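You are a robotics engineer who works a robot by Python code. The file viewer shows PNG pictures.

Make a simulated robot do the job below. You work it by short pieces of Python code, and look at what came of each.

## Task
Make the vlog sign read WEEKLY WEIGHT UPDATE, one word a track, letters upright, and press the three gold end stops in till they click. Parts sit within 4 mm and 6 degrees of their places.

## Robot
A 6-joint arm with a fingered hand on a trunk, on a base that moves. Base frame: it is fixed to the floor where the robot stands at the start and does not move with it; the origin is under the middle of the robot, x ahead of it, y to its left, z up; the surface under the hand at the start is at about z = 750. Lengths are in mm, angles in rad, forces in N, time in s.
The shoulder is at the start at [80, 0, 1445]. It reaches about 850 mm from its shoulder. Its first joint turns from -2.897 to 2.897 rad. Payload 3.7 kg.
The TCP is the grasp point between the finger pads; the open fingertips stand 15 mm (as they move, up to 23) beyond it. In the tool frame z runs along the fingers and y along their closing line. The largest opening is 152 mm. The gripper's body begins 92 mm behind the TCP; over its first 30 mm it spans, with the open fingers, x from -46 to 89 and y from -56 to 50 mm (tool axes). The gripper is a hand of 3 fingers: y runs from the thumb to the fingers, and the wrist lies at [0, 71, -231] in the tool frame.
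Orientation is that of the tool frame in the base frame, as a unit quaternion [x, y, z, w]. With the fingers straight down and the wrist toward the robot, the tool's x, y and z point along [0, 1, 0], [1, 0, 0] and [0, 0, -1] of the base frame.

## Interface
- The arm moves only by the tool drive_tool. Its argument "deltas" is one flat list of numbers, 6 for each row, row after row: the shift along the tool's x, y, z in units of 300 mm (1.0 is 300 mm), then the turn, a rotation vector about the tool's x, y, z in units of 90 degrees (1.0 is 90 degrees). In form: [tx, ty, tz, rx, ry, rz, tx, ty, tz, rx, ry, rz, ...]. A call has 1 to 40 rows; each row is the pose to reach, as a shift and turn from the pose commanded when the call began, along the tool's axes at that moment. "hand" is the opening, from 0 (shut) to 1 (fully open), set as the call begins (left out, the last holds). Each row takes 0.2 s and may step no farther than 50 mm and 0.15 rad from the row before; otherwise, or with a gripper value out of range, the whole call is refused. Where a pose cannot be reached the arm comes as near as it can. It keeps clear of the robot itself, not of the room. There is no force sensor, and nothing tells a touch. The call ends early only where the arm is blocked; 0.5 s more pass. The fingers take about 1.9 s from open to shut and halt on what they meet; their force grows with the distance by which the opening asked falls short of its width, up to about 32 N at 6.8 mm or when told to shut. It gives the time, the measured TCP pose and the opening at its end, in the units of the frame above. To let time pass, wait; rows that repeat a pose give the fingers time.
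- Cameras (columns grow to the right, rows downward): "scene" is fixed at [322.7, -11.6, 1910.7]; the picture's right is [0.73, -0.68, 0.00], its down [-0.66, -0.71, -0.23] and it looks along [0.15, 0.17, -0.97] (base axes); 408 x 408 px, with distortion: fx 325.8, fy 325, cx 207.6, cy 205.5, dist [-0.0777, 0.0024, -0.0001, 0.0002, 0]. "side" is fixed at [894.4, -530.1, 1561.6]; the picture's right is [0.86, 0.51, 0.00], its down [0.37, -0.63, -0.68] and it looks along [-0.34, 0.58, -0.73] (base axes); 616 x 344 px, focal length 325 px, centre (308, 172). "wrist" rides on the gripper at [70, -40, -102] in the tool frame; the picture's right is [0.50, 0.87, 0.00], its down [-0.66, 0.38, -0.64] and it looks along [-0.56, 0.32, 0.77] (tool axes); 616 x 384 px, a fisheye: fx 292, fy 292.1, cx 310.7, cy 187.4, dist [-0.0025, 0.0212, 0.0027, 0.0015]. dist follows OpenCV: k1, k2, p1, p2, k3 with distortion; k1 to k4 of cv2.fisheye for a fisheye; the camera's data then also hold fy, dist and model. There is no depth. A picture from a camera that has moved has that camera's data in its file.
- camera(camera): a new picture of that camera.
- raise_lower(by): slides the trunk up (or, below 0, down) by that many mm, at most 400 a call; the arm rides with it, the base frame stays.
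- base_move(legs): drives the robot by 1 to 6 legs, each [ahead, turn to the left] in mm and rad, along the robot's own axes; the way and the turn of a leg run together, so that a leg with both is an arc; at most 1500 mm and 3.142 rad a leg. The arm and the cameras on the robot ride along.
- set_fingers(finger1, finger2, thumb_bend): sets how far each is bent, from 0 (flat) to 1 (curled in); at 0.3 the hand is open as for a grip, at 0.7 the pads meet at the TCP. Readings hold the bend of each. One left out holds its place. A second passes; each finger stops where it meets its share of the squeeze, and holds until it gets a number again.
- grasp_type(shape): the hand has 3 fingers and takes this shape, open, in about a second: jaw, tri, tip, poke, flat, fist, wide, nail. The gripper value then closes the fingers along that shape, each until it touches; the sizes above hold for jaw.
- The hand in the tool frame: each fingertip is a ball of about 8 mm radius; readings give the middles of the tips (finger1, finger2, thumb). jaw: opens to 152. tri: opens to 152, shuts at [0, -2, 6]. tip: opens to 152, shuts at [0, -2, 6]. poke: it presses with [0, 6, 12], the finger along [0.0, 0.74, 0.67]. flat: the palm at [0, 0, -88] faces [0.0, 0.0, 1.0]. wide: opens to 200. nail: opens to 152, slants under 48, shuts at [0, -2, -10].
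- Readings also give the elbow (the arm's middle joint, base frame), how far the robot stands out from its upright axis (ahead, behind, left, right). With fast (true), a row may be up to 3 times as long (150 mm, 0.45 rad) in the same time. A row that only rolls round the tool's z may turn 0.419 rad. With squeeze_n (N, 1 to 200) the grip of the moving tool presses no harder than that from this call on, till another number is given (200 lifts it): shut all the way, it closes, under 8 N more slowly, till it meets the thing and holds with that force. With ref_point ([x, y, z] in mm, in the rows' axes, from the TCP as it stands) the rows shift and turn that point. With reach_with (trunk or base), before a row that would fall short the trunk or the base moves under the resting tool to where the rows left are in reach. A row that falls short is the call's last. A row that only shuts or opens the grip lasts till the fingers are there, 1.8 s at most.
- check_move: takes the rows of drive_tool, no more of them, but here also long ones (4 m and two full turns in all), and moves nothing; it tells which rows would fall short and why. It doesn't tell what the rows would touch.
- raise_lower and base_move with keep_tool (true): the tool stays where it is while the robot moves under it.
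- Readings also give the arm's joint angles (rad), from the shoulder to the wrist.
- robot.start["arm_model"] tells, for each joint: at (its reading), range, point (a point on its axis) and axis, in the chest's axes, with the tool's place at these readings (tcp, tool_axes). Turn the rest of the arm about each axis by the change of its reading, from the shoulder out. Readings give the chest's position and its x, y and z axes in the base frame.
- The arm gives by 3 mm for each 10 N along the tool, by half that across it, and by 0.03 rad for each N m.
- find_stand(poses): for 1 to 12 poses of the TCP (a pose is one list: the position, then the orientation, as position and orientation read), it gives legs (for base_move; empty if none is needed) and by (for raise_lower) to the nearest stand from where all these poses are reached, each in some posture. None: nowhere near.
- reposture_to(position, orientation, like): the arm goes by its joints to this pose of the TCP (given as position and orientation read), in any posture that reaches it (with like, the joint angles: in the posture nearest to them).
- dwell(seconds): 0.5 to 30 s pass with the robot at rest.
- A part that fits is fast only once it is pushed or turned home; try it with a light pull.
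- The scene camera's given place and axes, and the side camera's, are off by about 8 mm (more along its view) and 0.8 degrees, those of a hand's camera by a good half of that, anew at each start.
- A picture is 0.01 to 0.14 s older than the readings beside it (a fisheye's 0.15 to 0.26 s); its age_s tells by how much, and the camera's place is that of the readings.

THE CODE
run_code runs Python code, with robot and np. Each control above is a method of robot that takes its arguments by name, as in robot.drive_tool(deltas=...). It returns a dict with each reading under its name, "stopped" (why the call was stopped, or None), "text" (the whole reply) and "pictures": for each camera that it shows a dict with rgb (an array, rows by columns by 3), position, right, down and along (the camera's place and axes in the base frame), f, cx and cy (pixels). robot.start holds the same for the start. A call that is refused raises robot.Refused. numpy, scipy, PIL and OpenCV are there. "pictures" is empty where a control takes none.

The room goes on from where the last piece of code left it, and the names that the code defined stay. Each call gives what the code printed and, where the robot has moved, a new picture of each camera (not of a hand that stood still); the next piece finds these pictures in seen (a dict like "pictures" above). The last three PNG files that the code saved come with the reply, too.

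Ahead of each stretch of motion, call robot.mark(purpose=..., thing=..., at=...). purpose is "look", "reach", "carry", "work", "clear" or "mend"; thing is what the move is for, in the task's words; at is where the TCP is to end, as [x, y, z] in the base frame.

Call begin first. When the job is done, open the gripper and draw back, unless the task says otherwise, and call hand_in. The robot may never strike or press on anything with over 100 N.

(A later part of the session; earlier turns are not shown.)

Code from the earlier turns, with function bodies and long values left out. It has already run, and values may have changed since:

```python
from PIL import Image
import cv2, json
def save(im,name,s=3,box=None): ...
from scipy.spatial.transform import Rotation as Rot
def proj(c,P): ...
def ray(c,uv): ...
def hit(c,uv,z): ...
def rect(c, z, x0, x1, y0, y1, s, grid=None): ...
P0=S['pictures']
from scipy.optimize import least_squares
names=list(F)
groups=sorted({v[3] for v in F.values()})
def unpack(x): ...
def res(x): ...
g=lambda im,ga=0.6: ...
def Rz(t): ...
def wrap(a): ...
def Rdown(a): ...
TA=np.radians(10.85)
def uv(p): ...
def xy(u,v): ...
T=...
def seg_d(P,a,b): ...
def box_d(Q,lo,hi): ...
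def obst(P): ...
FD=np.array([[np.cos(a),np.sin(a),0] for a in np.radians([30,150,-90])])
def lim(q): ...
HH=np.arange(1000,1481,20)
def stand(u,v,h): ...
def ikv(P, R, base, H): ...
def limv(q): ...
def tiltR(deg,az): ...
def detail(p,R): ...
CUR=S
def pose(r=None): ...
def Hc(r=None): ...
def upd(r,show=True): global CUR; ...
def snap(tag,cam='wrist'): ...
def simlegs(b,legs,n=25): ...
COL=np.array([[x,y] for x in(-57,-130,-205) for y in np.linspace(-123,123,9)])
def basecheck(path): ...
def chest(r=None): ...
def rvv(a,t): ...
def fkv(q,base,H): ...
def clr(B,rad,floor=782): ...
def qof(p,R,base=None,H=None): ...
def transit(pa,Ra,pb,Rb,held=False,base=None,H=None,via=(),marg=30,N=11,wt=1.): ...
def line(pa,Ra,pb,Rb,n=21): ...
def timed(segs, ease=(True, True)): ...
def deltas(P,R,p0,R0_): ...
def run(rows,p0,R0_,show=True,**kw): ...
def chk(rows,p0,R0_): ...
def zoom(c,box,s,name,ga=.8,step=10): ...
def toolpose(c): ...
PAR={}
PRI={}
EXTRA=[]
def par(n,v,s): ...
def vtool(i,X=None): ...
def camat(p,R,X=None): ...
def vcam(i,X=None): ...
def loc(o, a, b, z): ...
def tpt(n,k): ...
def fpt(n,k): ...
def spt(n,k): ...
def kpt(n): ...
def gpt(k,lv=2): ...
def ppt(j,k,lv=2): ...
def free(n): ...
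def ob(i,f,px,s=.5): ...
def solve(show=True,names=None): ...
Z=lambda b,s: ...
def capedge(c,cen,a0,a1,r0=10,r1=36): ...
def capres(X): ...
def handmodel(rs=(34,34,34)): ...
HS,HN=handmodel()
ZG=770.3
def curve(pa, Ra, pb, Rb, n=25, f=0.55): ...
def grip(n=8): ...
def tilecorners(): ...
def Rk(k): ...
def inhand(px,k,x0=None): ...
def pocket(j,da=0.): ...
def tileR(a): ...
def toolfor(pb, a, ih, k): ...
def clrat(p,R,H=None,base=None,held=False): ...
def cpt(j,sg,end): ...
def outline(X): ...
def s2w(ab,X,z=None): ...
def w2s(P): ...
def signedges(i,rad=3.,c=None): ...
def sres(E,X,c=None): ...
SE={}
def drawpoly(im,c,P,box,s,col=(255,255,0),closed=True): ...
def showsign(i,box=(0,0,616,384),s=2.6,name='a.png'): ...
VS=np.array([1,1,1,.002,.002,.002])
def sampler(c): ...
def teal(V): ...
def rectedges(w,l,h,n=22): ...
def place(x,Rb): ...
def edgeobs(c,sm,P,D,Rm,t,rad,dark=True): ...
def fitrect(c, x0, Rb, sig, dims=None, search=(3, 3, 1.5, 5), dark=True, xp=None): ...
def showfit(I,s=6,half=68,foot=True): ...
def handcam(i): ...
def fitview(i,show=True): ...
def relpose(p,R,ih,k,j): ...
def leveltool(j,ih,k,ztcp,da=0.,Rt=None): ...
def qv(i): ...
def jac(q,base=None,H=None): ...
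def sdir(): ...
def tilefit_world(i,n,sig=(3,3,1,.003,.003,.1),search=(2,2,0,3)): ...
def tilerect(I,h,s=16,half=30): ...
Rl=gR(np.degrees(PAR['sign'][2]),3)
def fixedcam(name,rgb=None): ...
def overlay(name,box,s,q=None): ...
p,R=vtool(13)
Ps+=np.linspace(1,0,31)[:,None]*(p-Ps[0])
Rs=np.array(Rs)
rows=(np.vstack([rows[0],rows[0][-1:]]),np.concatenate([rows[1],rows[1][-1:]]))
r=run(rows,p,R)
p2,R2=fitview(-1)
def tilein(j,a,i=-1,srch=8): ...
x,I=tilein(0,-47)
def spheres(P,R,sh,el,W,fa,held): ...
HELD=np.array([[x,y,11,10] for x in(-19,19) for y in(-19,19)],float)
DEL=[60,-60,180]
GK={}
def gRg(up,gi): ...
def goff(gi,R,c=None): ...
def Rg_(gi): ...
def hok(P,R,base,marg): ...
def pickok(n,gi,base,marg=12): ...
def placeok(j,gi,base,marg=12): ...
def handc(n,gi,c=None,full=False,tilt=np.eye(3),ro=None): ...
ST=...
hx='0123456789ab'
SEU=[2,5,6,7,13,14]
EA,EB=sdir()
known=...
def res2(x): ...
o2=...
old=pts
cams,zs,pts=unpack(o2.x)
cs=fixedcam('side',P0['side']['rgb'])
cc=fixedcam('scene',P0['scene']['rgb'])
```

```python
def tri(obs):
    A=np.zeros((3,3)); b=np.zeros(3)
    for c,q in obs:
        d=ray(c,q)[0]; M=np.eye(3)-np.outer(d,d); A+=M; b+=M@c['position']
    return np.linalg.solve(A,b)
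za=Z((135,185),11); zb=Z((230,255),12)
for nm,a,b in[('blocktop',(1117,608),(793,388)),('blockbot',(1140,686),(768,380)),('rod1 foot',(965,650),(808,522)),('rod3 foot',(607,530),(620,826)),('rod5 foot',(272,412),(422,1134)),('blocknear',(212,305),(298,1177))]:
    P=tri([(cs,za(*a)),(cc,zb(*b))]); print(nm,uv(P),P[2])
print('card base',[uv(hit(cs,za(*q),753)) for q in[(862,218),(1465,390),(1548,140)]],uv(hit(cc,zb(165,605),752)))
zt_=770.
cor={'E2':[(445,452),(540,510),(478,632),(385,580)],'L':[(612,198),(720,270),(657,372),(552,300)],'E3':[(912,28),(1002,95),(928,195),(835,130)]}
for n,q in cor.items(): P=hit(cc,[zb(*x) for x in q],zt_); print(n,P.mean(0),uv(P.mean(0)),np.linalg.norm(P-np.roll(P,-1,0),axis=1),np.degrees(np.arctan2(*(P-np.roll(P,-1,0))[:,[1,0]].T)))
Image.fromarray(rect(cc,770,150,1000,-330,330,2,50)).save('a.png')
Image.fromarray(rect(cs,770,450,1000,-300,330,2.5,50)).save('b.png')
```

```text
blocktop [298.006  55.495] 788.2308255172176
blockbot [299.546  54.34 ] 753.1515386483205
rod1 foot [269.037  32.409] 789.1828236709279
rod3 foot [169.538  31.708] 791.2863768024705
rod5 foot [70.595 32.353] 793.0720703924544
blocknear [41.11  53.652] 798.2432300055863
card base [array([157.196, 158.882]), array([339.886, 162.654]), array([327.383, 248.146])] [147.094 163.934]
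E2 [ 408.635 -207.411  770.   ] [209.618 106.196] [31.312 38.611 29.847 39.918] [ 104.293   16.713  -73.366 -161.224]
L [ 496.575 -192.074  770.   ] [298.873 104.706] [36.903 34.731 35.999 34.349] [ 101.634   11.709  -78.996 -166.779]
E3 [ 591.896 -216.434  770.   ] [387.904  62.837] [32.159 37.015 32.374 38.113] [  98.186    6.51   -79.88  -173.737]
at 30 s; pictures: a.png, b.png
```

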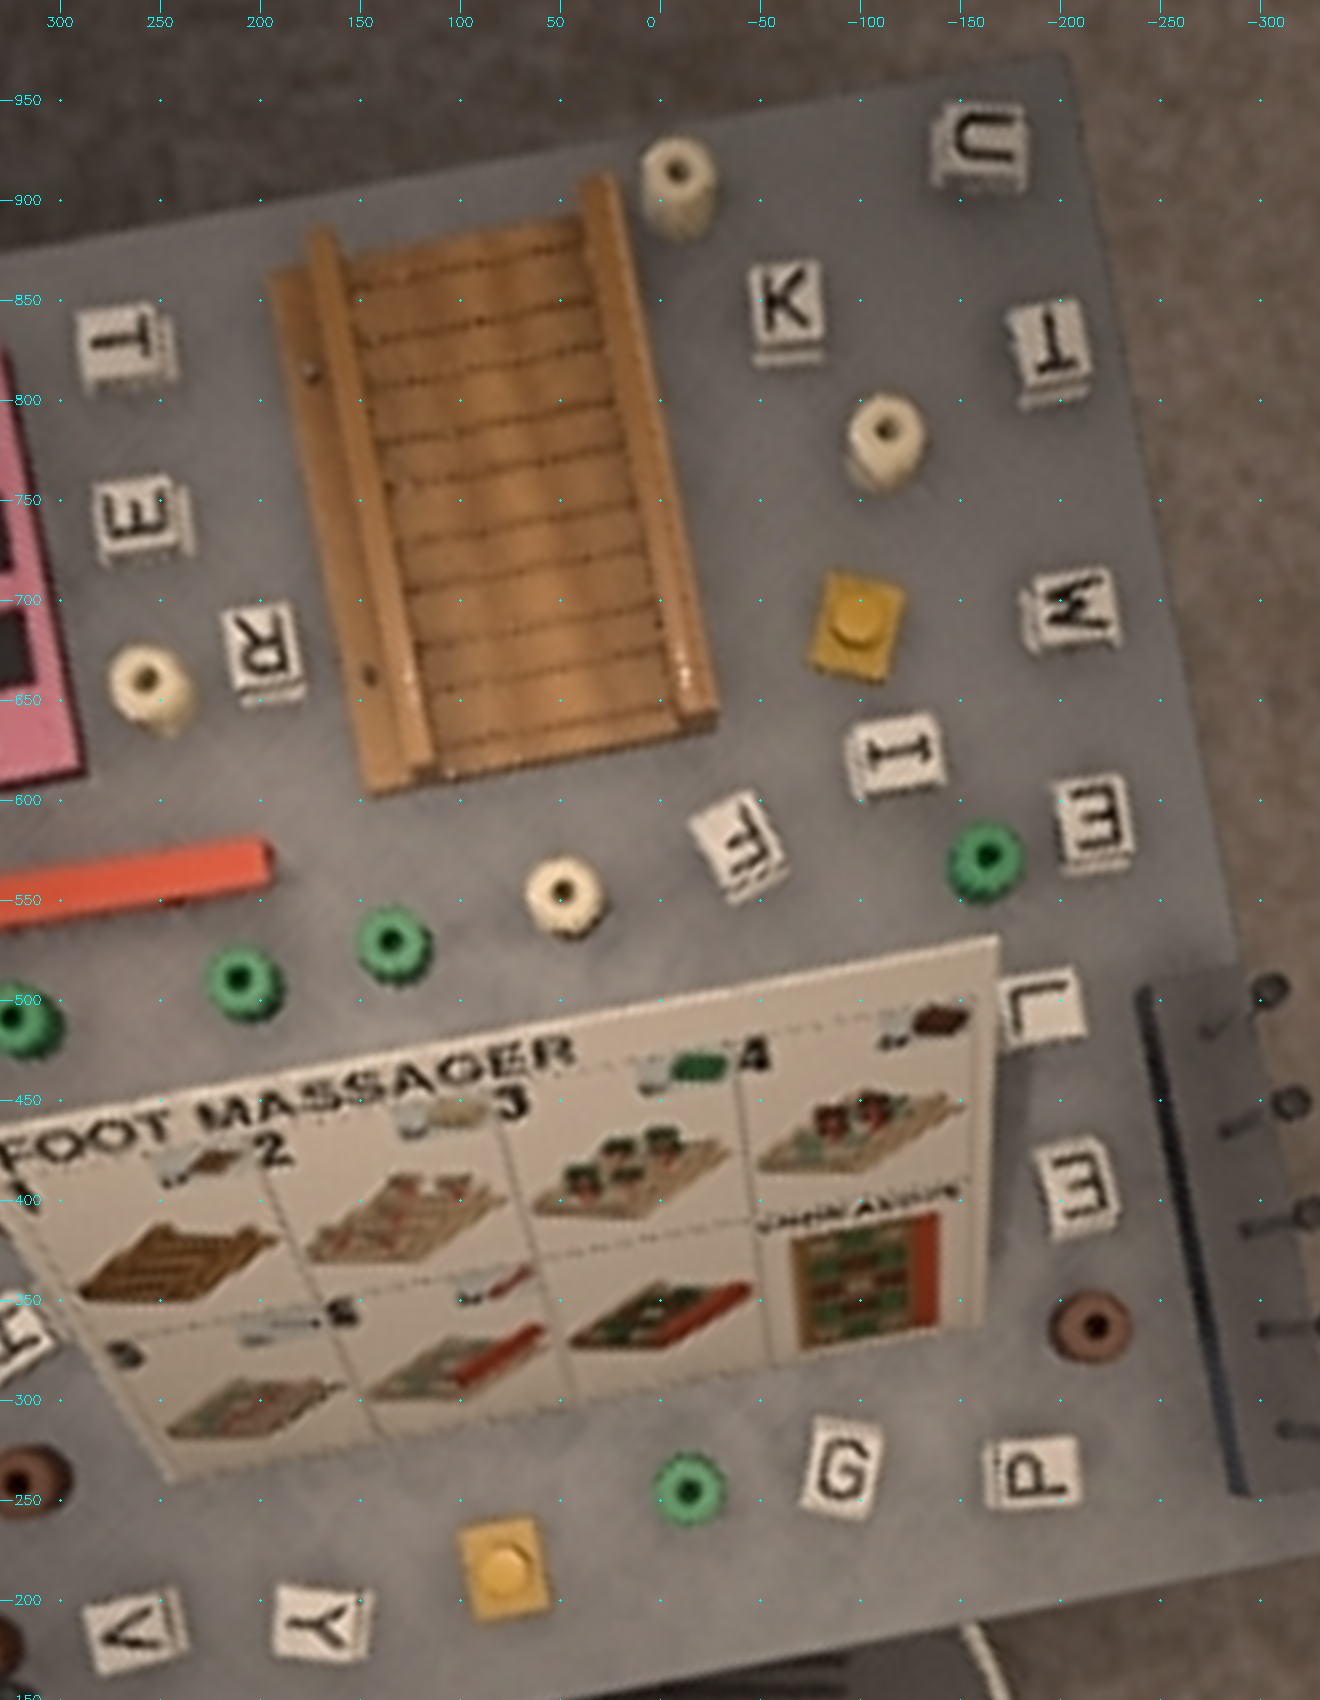

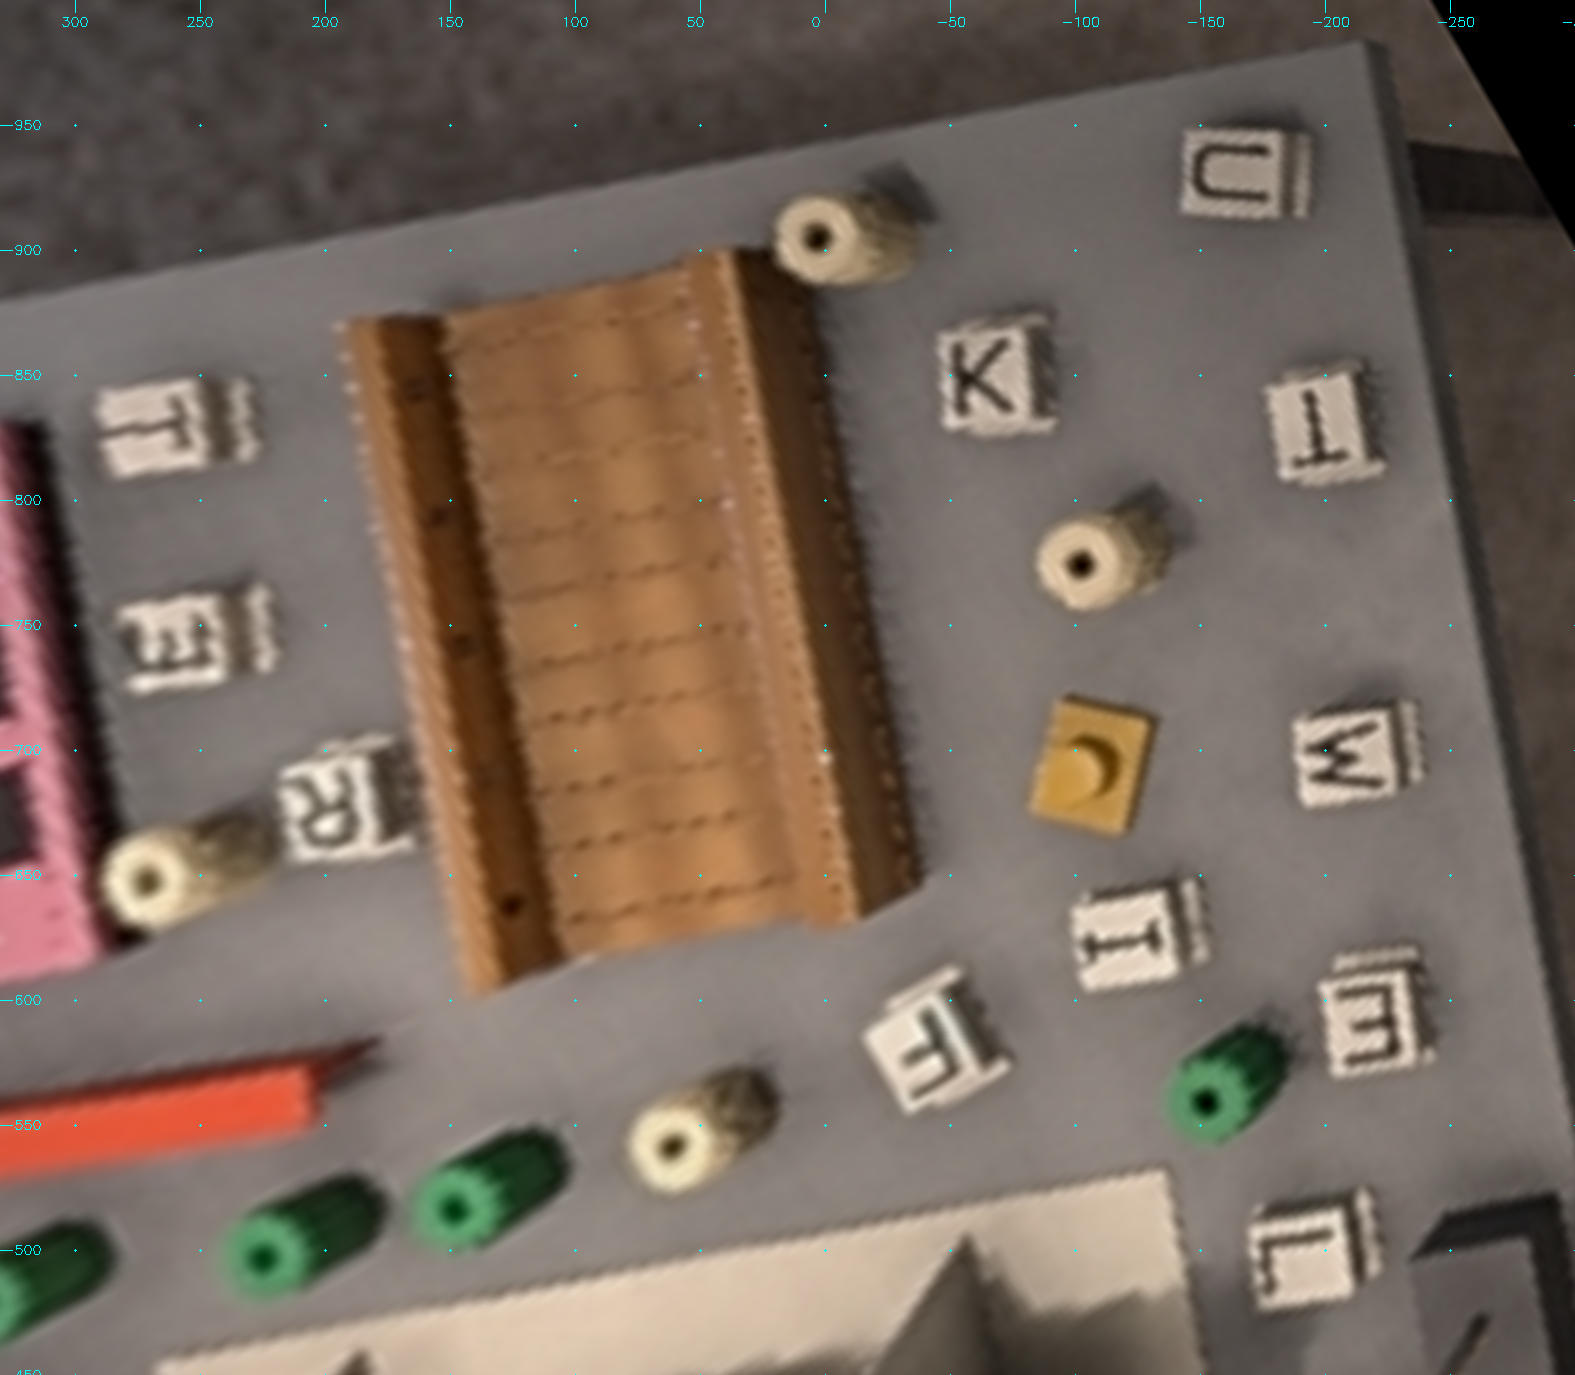

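```python
T.update({'T1':(828.6,270,277),'E4':(742.8,261.5,97),'U':(930.4,-162.5,270),'K':(849.4,-63.7,2),'T2':(829.5,-196.5,191),'W2':(697.3,-208,277),'S3':(690,-99.7,347),'I':(624,-119.5,99),
'E3':(592,-216.4,187),'L':(496.6,-192,281),'E2':(408.6,-207.4,196),'G':(266.5,-91,350),'P':(264,-187.5,92),'Y':(189,170,86),'S2':(216,78.5,7),'H':(330,327,122)})
for n in('D','E1','A','S1'): T[n]=(PAR[n][0],PAR[n][1],np.degrees(PAR[n][2]))
ROLL=np.array([pts[n][:2] for n in pts if n[0] in 'cgb' and n[1].isdigit()])
RODS=np.array([[70.3+49.75*i,31.7] for i in range(5)])
def obst(P):
    Q=np.c_[uv(P),P[:,2]]; D={}
    d2=seg_d(Q[:,[0,2]],(150,751),(298.5,1015))
    D['card']=np.hypot(np.maximum(d2-3,0),np.maximum(np.maximum(162-Q[:,1],Q[:,1]-581),0))
    a=Q[:,[0,2]]; d2=seg_d(a,(270,965),(328,750)); ins=(a[:,0]<328-(a[:,1]-750)*58/215)&(a[:,0]>150+(a[:,1]-750)*149/265)
    D['brace']=np.hypot(np.where(ins,0,d2),np.maximum(np.maximum(244-Q[:,1],Q[:,1]-503),0))
    dr=np.linalg.norm(Q[:,None,:2]-RODS[None],axis=2).min(1)
    D['rods']=np.minimum(np.hypot(np.maximum(dr-4.5,0),np.maximum(Q[:,2]-911,0)),np.hypot(np.maximum(dr-9,0),np.maximum(np.abs(Q[:,2]-903)-9,0)))
    D['block']=box_d(Q,(41,8,750),(300,56,790))
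    D['wood']=box_d(Q,(463,240,750),(738,416,793)); D['bar']=box_d(Q,(428,465,750),(465,745,793))
    dr=np.linalg.norm(P[:,None,:2]-ROLL[None],axis=2).min(1)
    D['roll']=np.hypot(np.maximum(dr-17.5,0),np.maximum(P[:,2]-789,0))
    return D
for n in('E2','L','H','E3'):
    for gi in range(12):
        if handc(n,gi)<-16: continue
        s='%s g%d k%d %3.0f [%s]'%(n,gi,GK[gi][1],handc(n,gi),handc(n,gi,full=True))
        best=max((handc(n,gi,c,tilt=tiltR(td,np.radians(az)),ro=ro),c,td,az,ro or 0) for c in(4,7,10) for ro in(None,) for td,az in[(0,0)]+[(t,a) for t in(3,6) for a in range(0,360,45)])
        best2=max((handc(n,gi,c,tilt=tiltR(td,np.radians(az)),ro=31-c),c,td,az) for c in(4,7,10) for td,az in[(0,0)]+[(t,a) for t in(3,6) for a in range(0,360,45)])
        print(s,'| best %.0f c%d tilt %d az %d'%best[:4],'| odd in: %.0f c%d tilt %d az %d'%best2)
```

```text
E2 g0 k3 -14 [card:-5(f1_-44) rods:-14(cam) block:2(f0_-30)] | best -5 c4 tilt 6 az 180 | odd in: -5 c4 tilt 6 az 180
E2 g1 k2 -10 [card:14(body-104) rods:-8(f0_-44) block:-10(f0_-16) roll:5(f1_-30)] | best -5 c4 tilt 6 az 90 | odd in: 1 c4 tilt 6 az 135
E2 g2 k1  -1 [card:9(f2_-76) block:3(f0_-30) roll:-1(f1_-16)] | best 2 c4 tilt 3 az 0 | odd in: 4 c4 tilt 3 az 45
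E2 g3 k0  -7 [card:-7(f2_-76)] | best -2 c4 tilt 6 az 0 | odd in: -1 c4 tilt 6 az 0
E2 g4 k3  -8 [card:-8(brk) rods:13(f1_-44) block:2(f1_-30)] | best -2 c10 tilt 6 az 315 | odd in: -2 c10 tilt 6 az 315
E2 g5 k2 -10 [card:-7(cam) rods:-8(f1_-44) block:-10(f1_-16) roll:5(f2_-30)] | best -5 c4 tilt 6 az 135 | odd in: -0 c4 tilt 6 az 180
E2 g6 k1  -1 [card:5(fl1.0) block:3(f1_-30) roll:-1(f2_-16)] | best 2 c4 tilt 3 az 0 | odd in: 3 c4 tilt 0 az 0
E2 g8 k3 -10 [card:-10(fl0.7) rods:13(f2_-44) block:2(f2_-30)] | best -3 c4 tilt 3 az 225 | odd in: -3 c4 tilt 3 az 225
E2 g9 k2 -10 [card:14(body-104) rods:-8(f2_-44) block:-10(f2_-16) roll:5(f0_-30)] | best -5 c4 tilt 6 az 90 | odd in: 1 c4 tilt 6 az 135
L g0 k3  21 [] | best 21 c7 tilt 3 az 135 | odd in: 21 c7 tilt 3 az 135
L g1 k2   1 [rods:5(f1_-44) block:1(f1_-16) roll:2(f0_-16)] | best 3 c4 tilt 6 az 135 | odd in: 3 c7 tilt 6 az 90
L g2 k1  -9 [block:-9(f1_-16) roll:8(f0_-30)] | best -5 c4 tilt 6 az 90 | odd in: -0 c4 tilt 6 az 90
L g3 k0   3 [card:3(brk) block:7(f1_-16)] | best 11 c4 tilt 6 az 90 | odd in: 11 c4 tilt 6 az 90
L g4 k3  -9 [card:-9(cam)] | best 4 c4 tilt 6 az 270 | odd in: 4 c4 tilt 6 az 270
L g5 k2  -4 [card:-4(fl1.0) rods:5(f2_-44) block:1(f2_-16) roll:2(f1_-16)] | best 1 c4 tilt 3 az 45 | odd in: 3 c7 tilt 6 az 90
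L g8 k3 -13 [card:-13(fl0.7) rods:6(cam)] | best 4 c4 tilt 6 az 270 | odd in: 4 c4 tilt 6 az 270
L g9 k2   1 [rods:5(f0_-44) block:1(f0_-16) roll:2(f2_-16)] | best 2 c4 tilt 3 az 90 | odd in: 2 c10 tilt 3 az 90
L g10 k1  -9 [block:-9(f0_-16) roll:8(f2_-30)] | best -5 c4 tilt 6 az 90 | odd in: -0 c4 tilt 6 az 90
L g11 k0   7 [block:7(f0_-16)] | best 11 c4 tilt 6 az 90 | odd in: 11 c4 tilt 6 az 90
H g0 k3   4 [card:10(body-128) roll:4(f0_-30)] | best 7 c4 tilt 6 az 45 | odd in: 7 c4 tilt 6 az 45
H g1 k2 -15 [card:-15(cam) roll:4(f0_-16)] | best -4 c10 tilt 6 az 180 | odd in: -4 c10 tilt 6 az 180
H g2 k1   2 [card:2(brk) roll:4(f2_-30)] | best 8 c10 tilt 6 az 90 | odd in: 8 c10 tilt 6 az 90
H g3 k0  15 [] | best 16 c4 tilt 6 az 135 | odd in: 19 c7 tilt 6 az 135
H g4 k3   4 [card:10(body-128) roll:4(f1_-30)] | best 9 c10 tilt 6 az 45 | odd in: 9 c10 tilt 6 az 45
H g5 k2   4 [card:6(fl0.7) roll:4(f1_-16)] | best 5 c4 tilt 3 az 90 | odd in: 9 c4 tilt 6 az 90
H g8 k3   3 [card:3(fl1.0) roll:4(f2_-30)] | best 9 c10 tilt 6 az 45 | odd in: 9 c10 tilt 6 az 45
H g9 k2   4 [card:13(body-104) roll:4(f2_-16)] | best 6 c4 tilt 6 az 45 | odd in: 10 c10 tilt 6 az 45
H g10 k1   4 [card:12(f2_-44) roll:4(f1_-30)] | best 12 c10 tilt 6 az 180 | odd in: 12 c10 tilt 6 az 180
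H g11 k0  15 [] | best 16 c4 tilt 6 az 135 | odd in: 19 c7 tilt 6 az 135
E3 g0 k3  -6 [roll:-6(f1_-16)] | best -3 c10 tilt 6 az 315 | odd in: -3 c10 tilt 6 az 315
E3 g1 k2  19 [] | best 23 c10 tilt 6 az 270 | odd in: 23 c10 tilt 6 az 270
E3 g2 k1  11 [roll:11(f2_-16)] | best 13 c4 tilt 6 az 315 | odd in: 13 c4 tilt 6 az 315
E3 g3 k0  -9 [roll:-9(f2_-16)] | best -6 c4 tilt 6 az 315 | odd in: -2 c4 tilt 6 az 315
E3 g4 k3  -6 [roll:-6(f2_-16)] | best -3 c10 tilt 6 az 315 | odd in: -3 c10 tilt 6 az 315
E3 g5 k2  19 [] | best 23 c10 tilt 6 az 270 | odd in: 23 c10 tilt 6 az 270
E3 g6 k1  11 [roll:11(f0_-16)] | best 13 c4 tilt 6 az 315 | odd in: 13 c4 tilt 6 az 315
E3 g7 k0  -9 [roll:-9(f0_-16)] | best -6 c4 tilt 6 az 315 | odd in: -2 c4 tilt 6 az 315
E3 g8 k3  -6 [roll:-6(f0_-16)] | best -3 c10 tilt 6 az 315 | odd in: -3 c10 tilt 6 az 315
E3 g9 k2  19 [] | best 23 c10 tilt 6 az 270 | odd in: 23 c10 tilt 6 az 270
E3 g10 k1  11 [roll:11(f1_-16)] | best 13 c4 tilt 6 az 315 | odd in: 13 c4 tilt 6 az 315
E3 g11 k0  -9 [roll:-9(f1_-16)] | best -6 c4 tilt 6 az 315 | odd in: -2 c4 tilt 6 az 315
at 30 s; pictures: none, as the robot has not moved
```

```python
robot.mark(purpose='work',thing='letter W',at=[float(x) for x in pose()[0]])
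r=upd(robot.set_fingers(finger1=.555,finger2=.67,thumb_bend=.555)); print(r['fingertips'])
snap('W1flick'); fitview(-1); x,I=tilein(0,-65); Image.fromarray(showfit(I,5,110)).save('a.png')
p,R=pose(); robot.mark(purpose='clear',thing='letter W',at=[float(p[0]),float(p[1]),float(p[2]+155)])
r=upd(robot.raise_lower(by=155)); print(r['trunk travel left (down, up)'])
```

```text
t 31.0 stop None p [644.1 481.5 788.7] yaw 161.04 tilt 0.16 grip 48.4 H 1320.9 q [-0.417  0.618  0.     0.918 -0.639 -1.216 -1.958]
[[32.0, 17.9, 5.3], [-20.5, 12.0, 8.2], [0.6, -36.6, 6.4]]
view 15 381 pts rms 0.19 corr [ 0.093 -0.107 -0.979 -0.002  0.     0.002] sd [0.044 0.164 0.063]
tile in track: along -66.7 across 0.7 z -6.6 rot [-3.453  4.292  1.704] [22  1 18 10] rms 0.40
t 33.4 stop None p [642.5 481.3 941.2] yaw 161.04 tilt 0.16 grip 48.4 H 1473.8 q [-0.417  0.614  0.     0.927 -0.637 -1.223 -1.962]
[-836.0, 4.0]
at 33 s; pictures: scene, wrist, side, a.png
```

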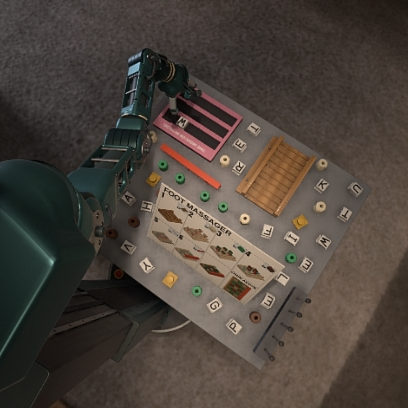

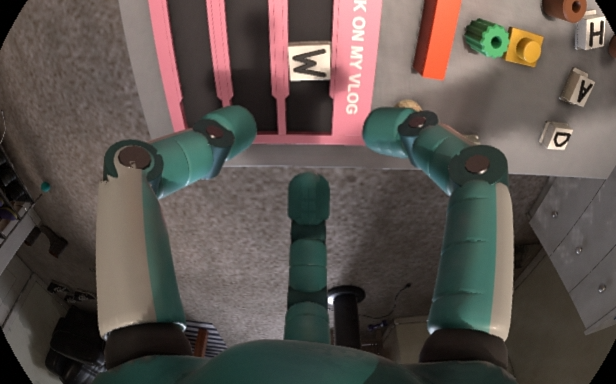

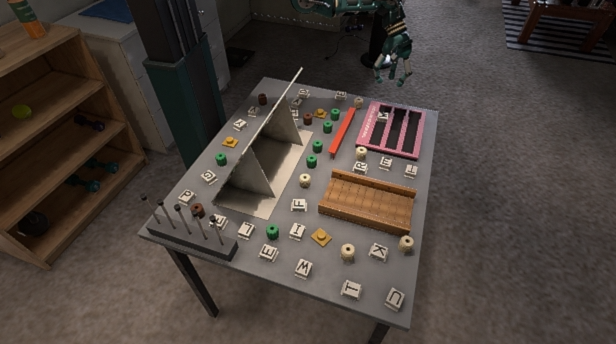

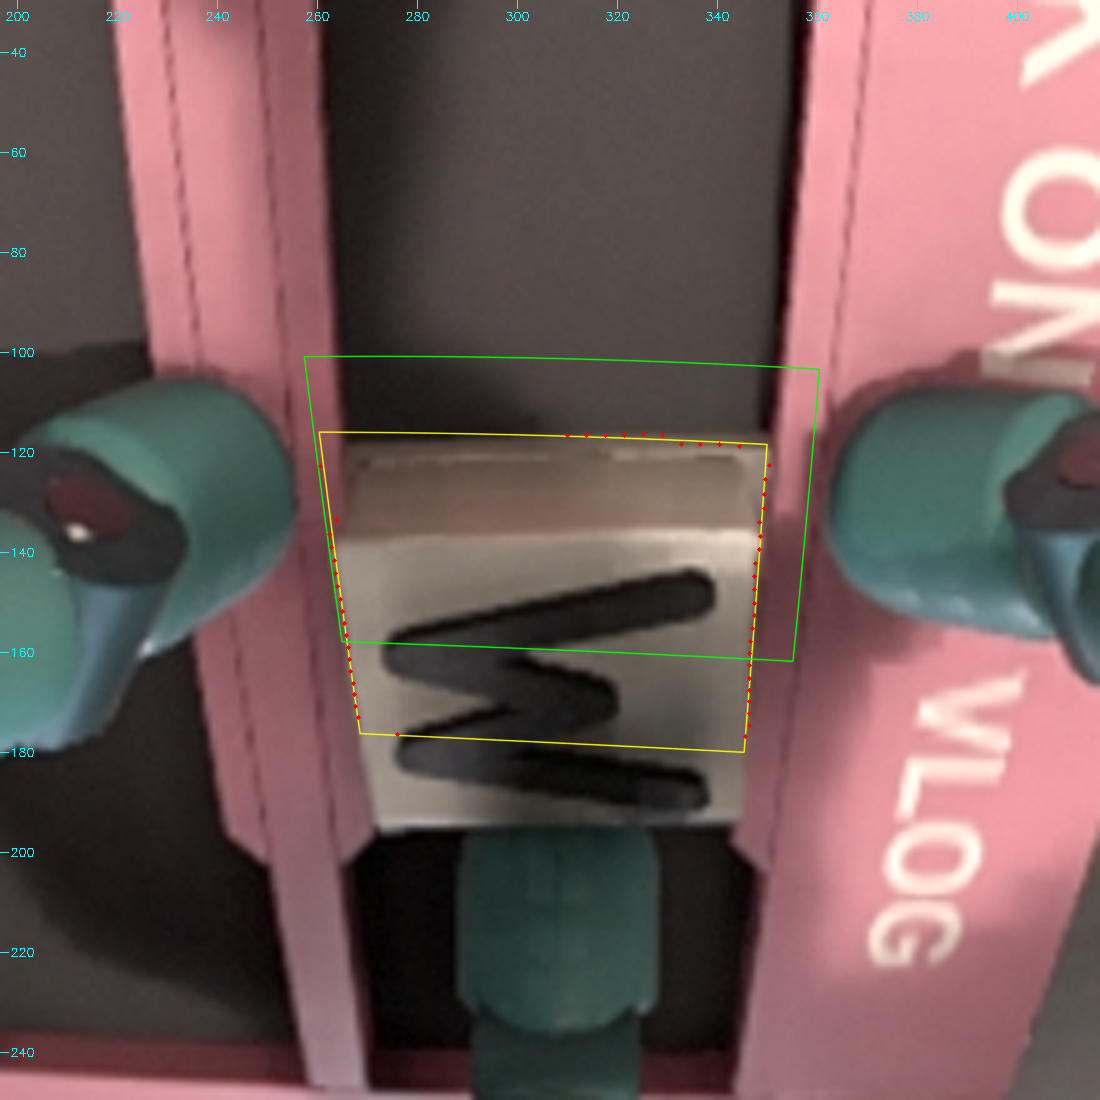

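```python
print(CUR['fingertips'],CUR['bend'])
snap('W1top'); fitview(-1)
def signrect(i,z,a0=-275,a1=10,b0=-225,b1=5,s=5):
    c=vcam(i); A,B=np.meshgrid(a0+(np.arange(int((a1-a0)*s))+.5)/s,b1-(np.arange(int((b1-b0)*s))+.5)/s)
    q=proj(c,s2w(np.c_[A.ravel(),B.ravel()],PAR,z)).reshape(A.shape+(2,)).astype(np.float32); im=cv2.remap(g(c['rgb'],.8),q[...,0],q[...,1],cv2.INTER_CUBIC)
    a_=w2s(pocket(0))[0]
    for v in range(-240,41,10):
        x=int((a_+v-a0)*s); cv2.line(im,(x,0),(x,10),(0,255,255),1); cv2.putText(im,str(v),(x-12,22),0,.35,(0,255,255),1)
    return im
Image.fromarray(signrect(-1,pocket(0)[2]+11,-150,10,-110,-20,9)).save('a.png')
x,I=tilein(0,-57); x,I2=tilein(0,-54,15,3); Image.fromarray(np.hstack([showfit(I,8,45),showfit(I2,6,60)])).save('b.png')
```

```text
[[32.0, 17.9, 5.3], [-11.6, 6.9, 5.8], [0.6, -36.6, 6.4]] [0.55, 0.67, 0.55]
view 16 378 pts rms 0.18 corr [ 0.005 -0.816 -0.044  0.    -0.002  0.003] sd [0.341 0.501 0.23 ]
tile in track: along -61.4 across -0.3 z -9.4 rot [ 2.781 -0.17   3.009] [22 17 22 22] rms 0.16
tile in track: along -54.8 across -0.2 z -7.8 rot [0.884 0.359 2.962] [22  8 22 22] rms 0.25
at 33 s; pictures: a.png, b.png
```

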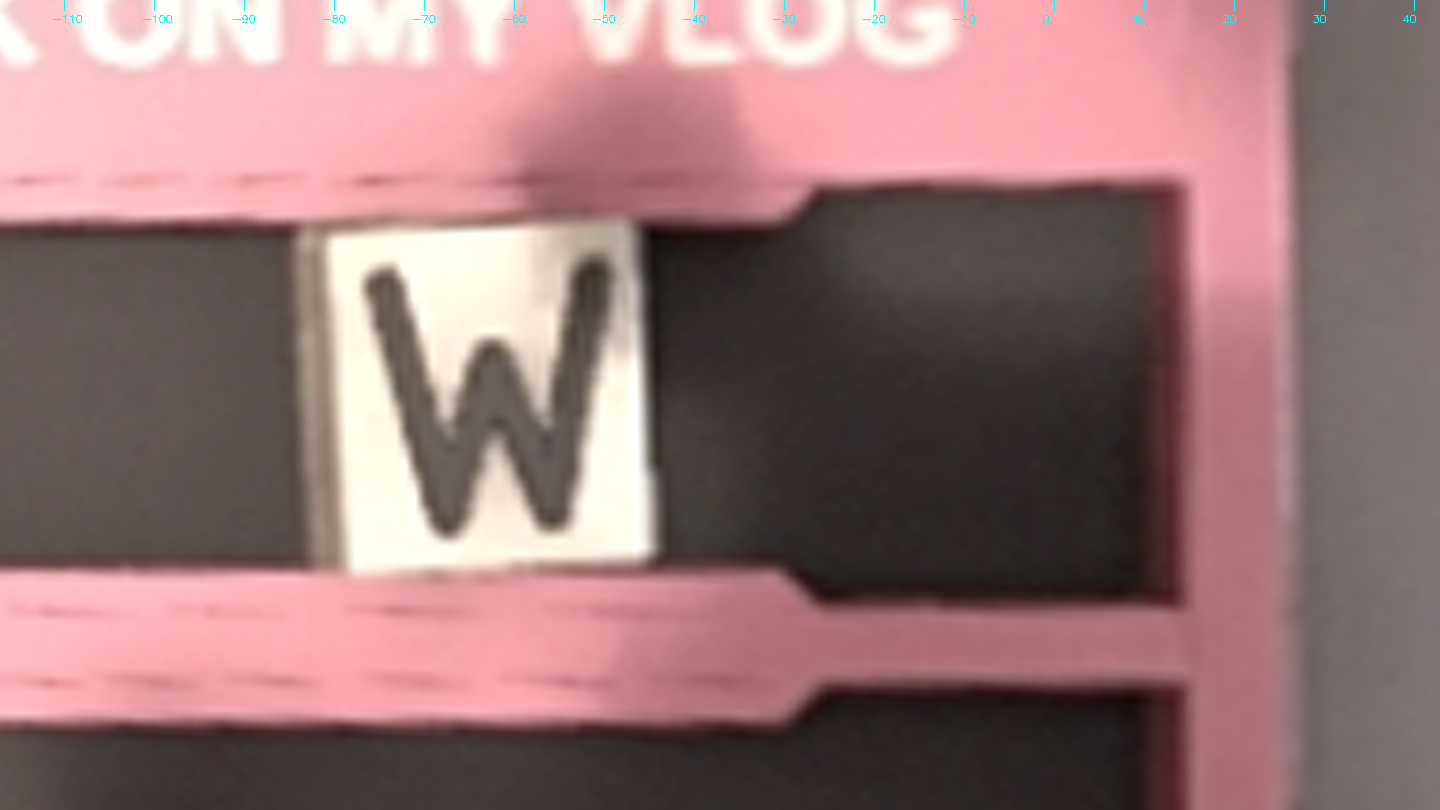

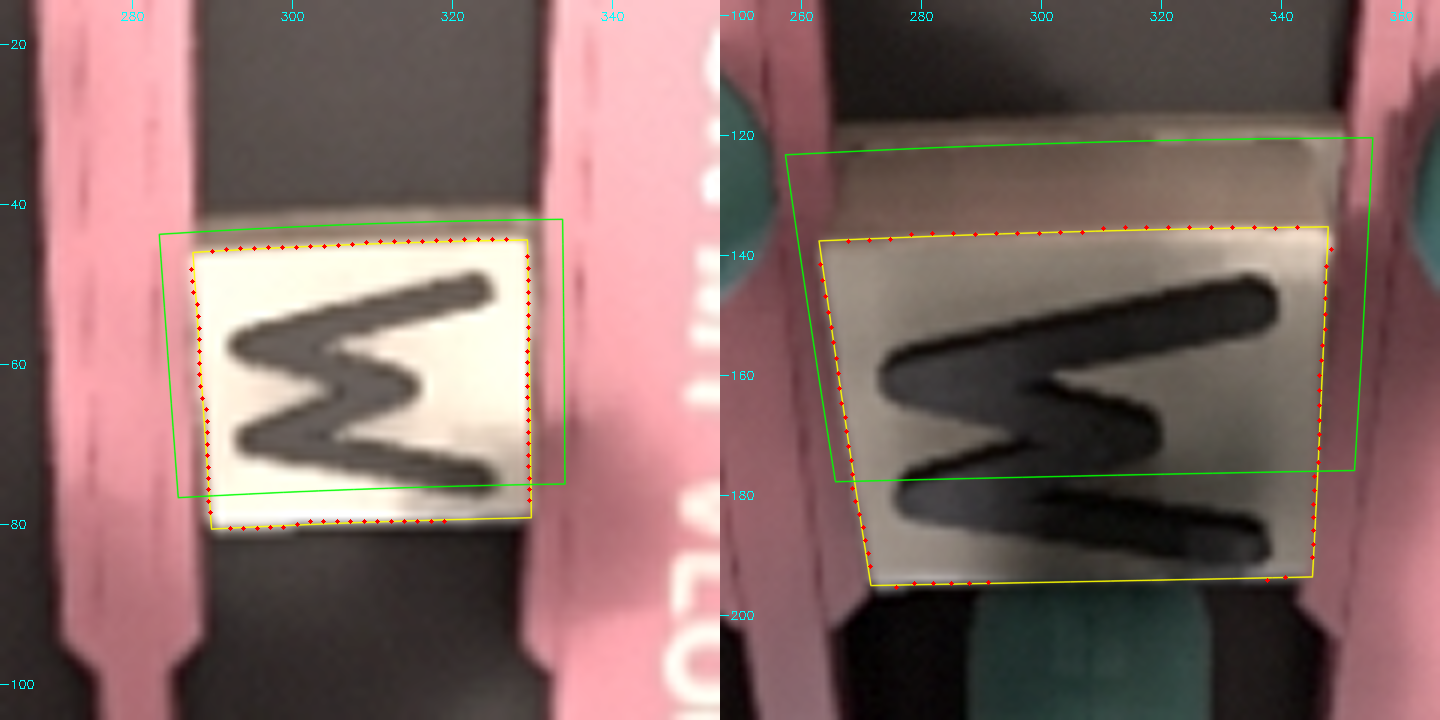

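```python
LEGS=np.array([xy(u,v) for u in(46,728) for v in(43,825)])
def basecheck(path):
    Q=uv(path[:,:2]); Lq=uv(LEGS); dl=np.linalg.norm(np.maximum(np.abs(Q[:,None]-Lq[None])-19,0),axis=2).min()-268; dc=1e9
    for b in path:
        Q=uv(COL@Rz(b[2])[:2,:2].T+b[:2]); d=np.maximum(np.maximum([2,-2]-Q,Q-[775,871]),0); dc=min(dc,np.linalg.norm(d,axis=1).min())
    return round(float(dl),1),round(float(dc),1)
def gpose(n,gi,c=None,z=ZG):
    t=T[n]; R=gRg(t[2],gi); return np.r_[t[:2],z]+goff(gi,R,c),R
pg,Rg=gpose('E2',2,4)
for u in(40,80,120,160,200):
    b=stand(u,-300,0); print(u,[(clrat(pg+[0,0,dz],Rg,Hc(),b)[0],qof(pg+[0,0,dz],Rg,b,Hc()).round(2)) for dz in(0,290)])
print([handc('E2',2,4,True,ro=27)])
for dz in range(0,301,25): print(dz,detail(pg+[0,0,dz],Rg))
```

```text
40 [('hand 0 arm 46', array([-1.41,  0.3 ,  0.  ,  0.77, -0.43, -0.42, -2.53])), ('hand 79 arm 236', array([-1.41,  0.26,  0.  ,  2.  , -0.17, -1.57, -2.93]))]
80 [('hand 0 arm 46', array([-1.52,  0.28,  0.  ,  0.8 , -0.55, -0.48, -2.34])), ('hand 79 arm 235', array([-1.52,  0.25,  0.  ,  2.01, -0.25, -1.6 , -2.85]))]
120 [('hand 0 arm 46', array([-1.64,  0.28,  0.  ,  0.79, -0.65, -0.54, -2.16])), ('hand 79 arm 236', array([-1.64,  0.25,  0.  ,  2.01, -0.32, -1.62, -2.76]))]
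160 [('hand 0 arm 46', array([-1.76,  0.31,  0.  ,  0.76, -0.73, -0.59, -2.  ])), ('hand 79 arm 236', array([-1.76,  0.26,  0.  ,  1.99, -0.38, -1.65, -2.67]))]
200 [('hand 0 arm 46', array([-1.87,  0.35,  0.  ,  0.68, -0.81, -0.63, -1.84])), ('hand 79 arm 236', array([-1.87,  0.29,  0.  ,  1.95, -0.45, -1.67, -2.59]))]
['card:9(body-104) block:4(f0_-30) roll:3(f1_-30)']
0 card:9(body-104) rods:16(f0_-44) block:3(f0_-30) roll:0(f1_-16)
25 card:4(f2_-60) rods:16(f0_-44) block:10(f0_-5) roll:7(f1_-5)
50 card:-3(f2_-60) rods:16(f0_-44) block:24(f0_5) roll:22(f1_5)
75 card:-10(f2_-44) rods:12(f0_-44)
100 card:-5(f2_-44) rods:12(f0_-44)
125 card:7(f2_-44) rods:20(f0_-30)
150 card:18(f2_-5)
175 
200 
225 
250 
275 
300
at 33 s; pictures: none, as the robot has not moved
```

```python
def rel(p,R,b0,b1):
    # the pose that, with the base at b1, is what (p,R) is with the base at b0
    D=Rz(b1[2]-b0[2]); return np.r_[b1[:2],0]+D@(p-np.r_[b0[:2],0]),D@R
def drivecheck(legs,p,R,held=False):
    b0=chest(); pa=simlegs(b0,legs,15); q=qof(p,R); m=1e9
    for b in pa:
        B,rad=spheres(*fkv(q[None],b,Hc()),held); m=min(m,clr(B,rad).min())
    print('end',uv(pa[-1,:2]),np.degrees(pa[-1,2]-TA),'legs/column',basecheck(pa),'arm clearance %.0f'%m); return pa
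def drive(legs):
    r=upd(robot.base_move(legs=[[float(a),float(t)] for a,t in legs])); b=chest(); print('base at',uv(b[:2]),np.degrees(wrap(b[2]-TA))); return r
bR=stand(190,-305,0); ptr=np.r_[xy(385,65),1065]
pt,Rt_=rel(ptr,Rg,bR,chest()); p,R=pose()
Pt,Rt=transit(p,R,pt,Rt_); rows=timed([(Pt,Rt,46)])
b=chest(); u0,v0=uv(b[:2]); h=wrap(b[2]-TA); Rr=348.; back=(u0+(Rr-46))/np.cos(h); v1=v0-back*np.sin(h)
legs=[[-back,0],[0,-np.pi/2-h],[v1-43,0],[Rr*np.pi/2,np.pi/2],[190-46,0]]; print(legs)
pa=drivecheck(legs,pt,Rt_); chk(rows,p,R)
```

```text
transit: clearance [134. 117. 110. 112. 119. 130. 141. 154. 161. 168. 177.] min 110 max tilt 1 z [ 941.  961.  985. 1011. 1038. 1065.] q6 -1.96>-3.02 lim -0.02
[[np.float64(-314.5693277120199), 0], [0, np.float64(-1.6886319289159872)], [np.float64(436.1565467992999), 0], [546.637121724624, 1.5707963267948966], [144, 0]]
end [ 190. -305.] 1.90833280887811e-14 legs/column (22.3, 33.8) arm clearance 68
15 rows; would fall short: row 15 (row 15: joint 6 at its end (1 is at the shoulder); short by 4.0 mm and 0.017 rad; no clear posture reaches the last pose from here; it does with the base 100.0 mm ahead and 0.0 to the left; it does with the tool turned by [0.262, -0.035, 0.0] rad about the base axes; with reach_with the robot looks for a place from which the rows are in reach)
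fingertips at the last pose, as now bent (base frame): [[240.0, 548.0, 1061.0], [198.0, 564.0, 1061.0], [215.0, 606.0, 1060.0]]
at 33 s; pictures: scene, wrist, side
```

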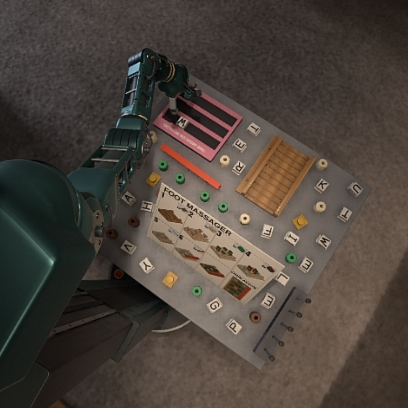

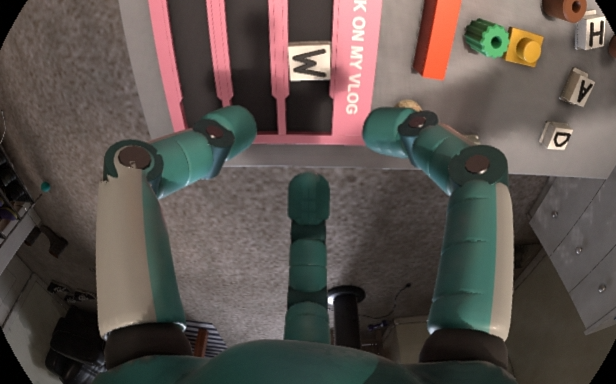

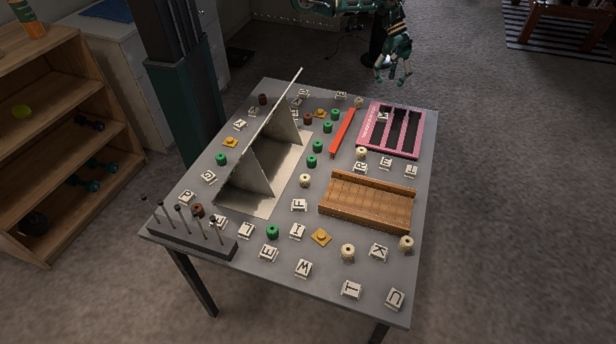

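```python
bR=stand(200,-305,0); ptr=np.r_[xy(370,65),1065]; Rtr=Rz(np.radians(-15))@Rg
print(qof(np.r_[xy(345,97),870],Rg,bR,Hc()),qof(pg,Rg,bR,Hc()))
pt,Rt_=rel(ptr,Rtr,bR,chest()); Pt,Rt=transit(p,R,pt,Rt_); rows=timed([(Pt,Rt,46)])
legs[-1]=[200-46,0]; pa=drivecheck(legs,pt,Rt_); print(basecheck(pa[8:]))
robot.mark(purpose='reach',thing='letter E',at=[float(x) for x in pg])
r=run(rows,p,R,hand=49/152,squeeze_n=200)
if not r['stopped']: r=drive(legs); c=snap('R0'); save(c['rgb'],'a.png',2.5)
```

```text
[-1.467  0.129  0.     1.426 -0.268 -0.902 -2.716] [-1.862  0.38   0.     0.629 -0.827 -0.618 -1.82 ]
transit: clearance [134. 117. 111. 115. 123. 135. 149. 159. 167. 176. 188.] min 111 max tilt 1 z [ 941.  961.  984. 1010. 1037. 1065.] q6 -1.96>-2.74 lim 0.26
end [ 200. -305.] 1.90833280887811e-14 legs/column (22.3, 33.8) arm clearance 73
(53.2, 169.2)
t 36.5 stop None p [ 187.1  563.4 1065.6] yaw 247.63 tilt 0.41 grip 49.7 H 1473.8 q [-1.426  0.204  0.     2.1   -0.349 -1.682 -2.742]
t 50.3 stop None p [ 567.9 -202.6 1063.8] yaw 242.70 tilt 0.58 grip 49.7 H 1473.4 q [-1.421  0.202  0.     2.101 -0.34  -1.681 -2.749]
base at [ 204.172 -294.43 ] 1.4656492022251442
at 50 s; pictures: scene, wrist, side, a.png
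```

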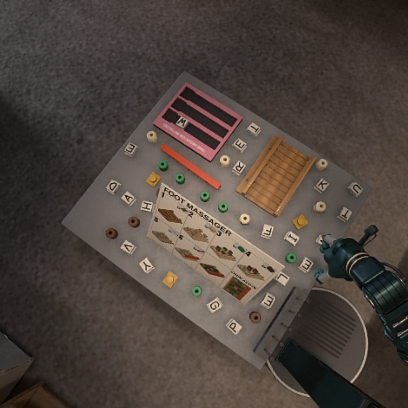

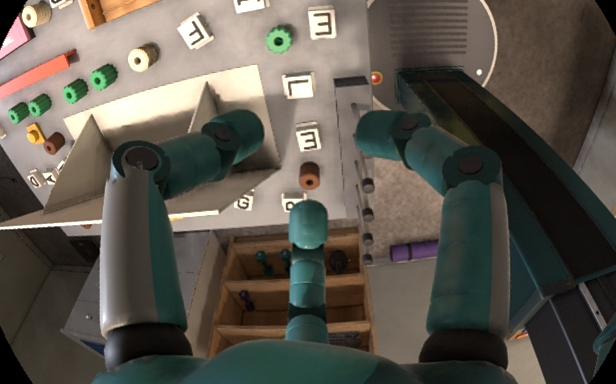

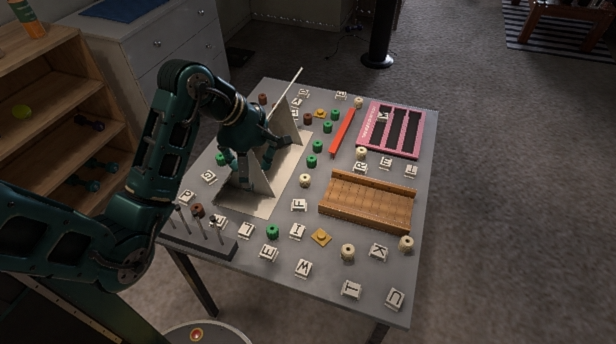

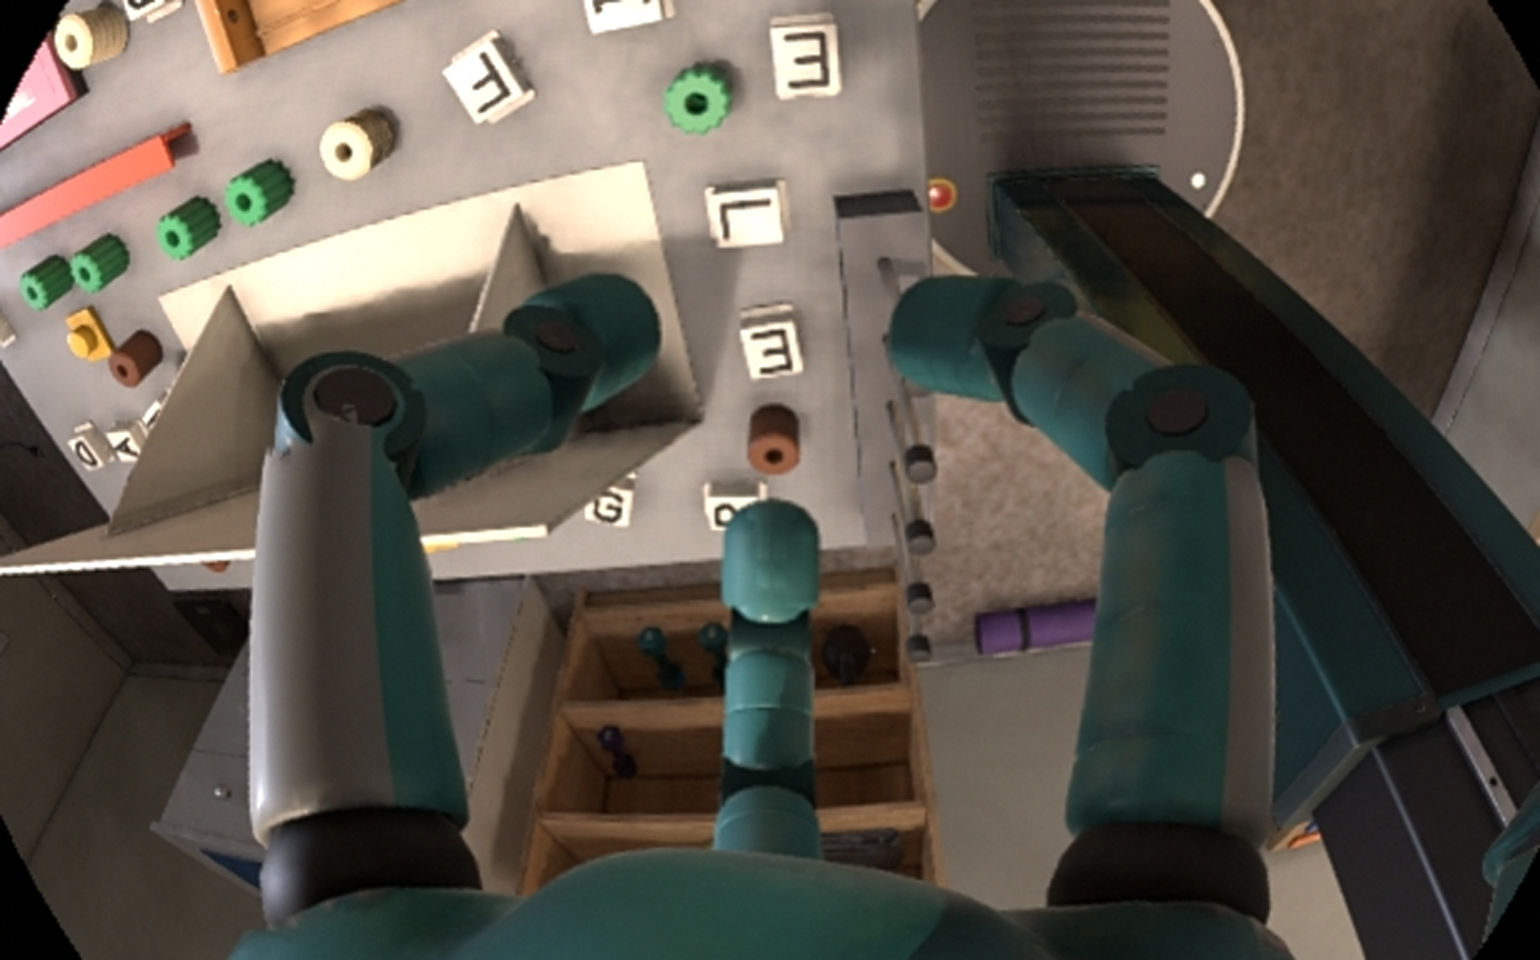

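```python
def showobst(i,box,s,name='a.png'):
    c=vcam(i); im=zoom(c,box,s,None,step=20); box=np.array(box); W3=lambda u,v,z:np.r_[xy(u,v),z]
    drawpoly(im,c,[W3(150,162,751),W3(298.5,162,1015),W3(298.5,581,1015),W3(150,581,751)],box,s)
    drawpoly(im,c,[W3(150,162,753),W3(340,162,753),W3(340,581,753)],box,s,closed=False)
    drawpoly(im,c,[W3(41,8,790),W3(300,8,790),W3(300,56,790),W3(41,56,790)],box,s,(0,255,0))
    for u,v in RODS: drawpoly(im,c,[W3(u,v,790),W3(u,v,911)],box,s,(255,0,0),False); drawpoly(im,c,[W3(u+9*np.cos(a),v+9*np.sin(a),911) for a in np.arange(12)*np.pi/6],box,s,(255,0,0))
    for x,y in ROLL: drawpoly(im,c,[[x+17.5*np.cos(a),y+17.5*np.sin(a),789] for a in np.arange(12)*np.pi/6],box,s,(0,255,255))
    for n,t in T.items():
        if n[0]!='S': drawpoly(im,c,rectedges(34,38,18.7)[2]@tileR(np.radians(t[2])).T+[t[0],t[1],751],box,s,(255,0,255))
    Image.fromarray(im).save(name)
showobst(-1,(160,0,420,280),5.5)
def findtile(n,i=-1,srch=4,sig=(4,4,1.2,.004,.004,.1),ys=5):
    t=T[n]; x,I=fitrect(vcam(i),np.r_[t[:2],PAR['zt'][0],0,0,0],tileR(np.radians(t[2])),np.array(sig),search=(srch,srch,0,ys))
    a=t[2]+np.degrees(x[5]); print(n,'at',x[:3],'up %.1f'%a,'moved',x[:2]-t[:2],I['cnt'],'rms %.2f'%I['rms']); return x,a,I
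ims=[]
for n in('E2','L','E3'): x,a,I=findtile(n); ims.append(showfit(I,8,30))
Image.fromarray(np.hstack(ims)).save('b.png')
```

```text
E2 at [ 410.25  -210.865  752.084] up 194.3 moved [ 1.65  -3.465] [ 9 22 22 22] rms 0.19
L at [ 501.149 -191.223  758.215] up 280.2 moved [4.549 0.777] [22 22 22 22] rms 0.50
E3 at [ 593.141 -218.562  754.793] up 188.5 moved [ 1.141 -2.162] [22 22 22 22] rms 0.26
at 50 s; pictures: a.png, b.png
```

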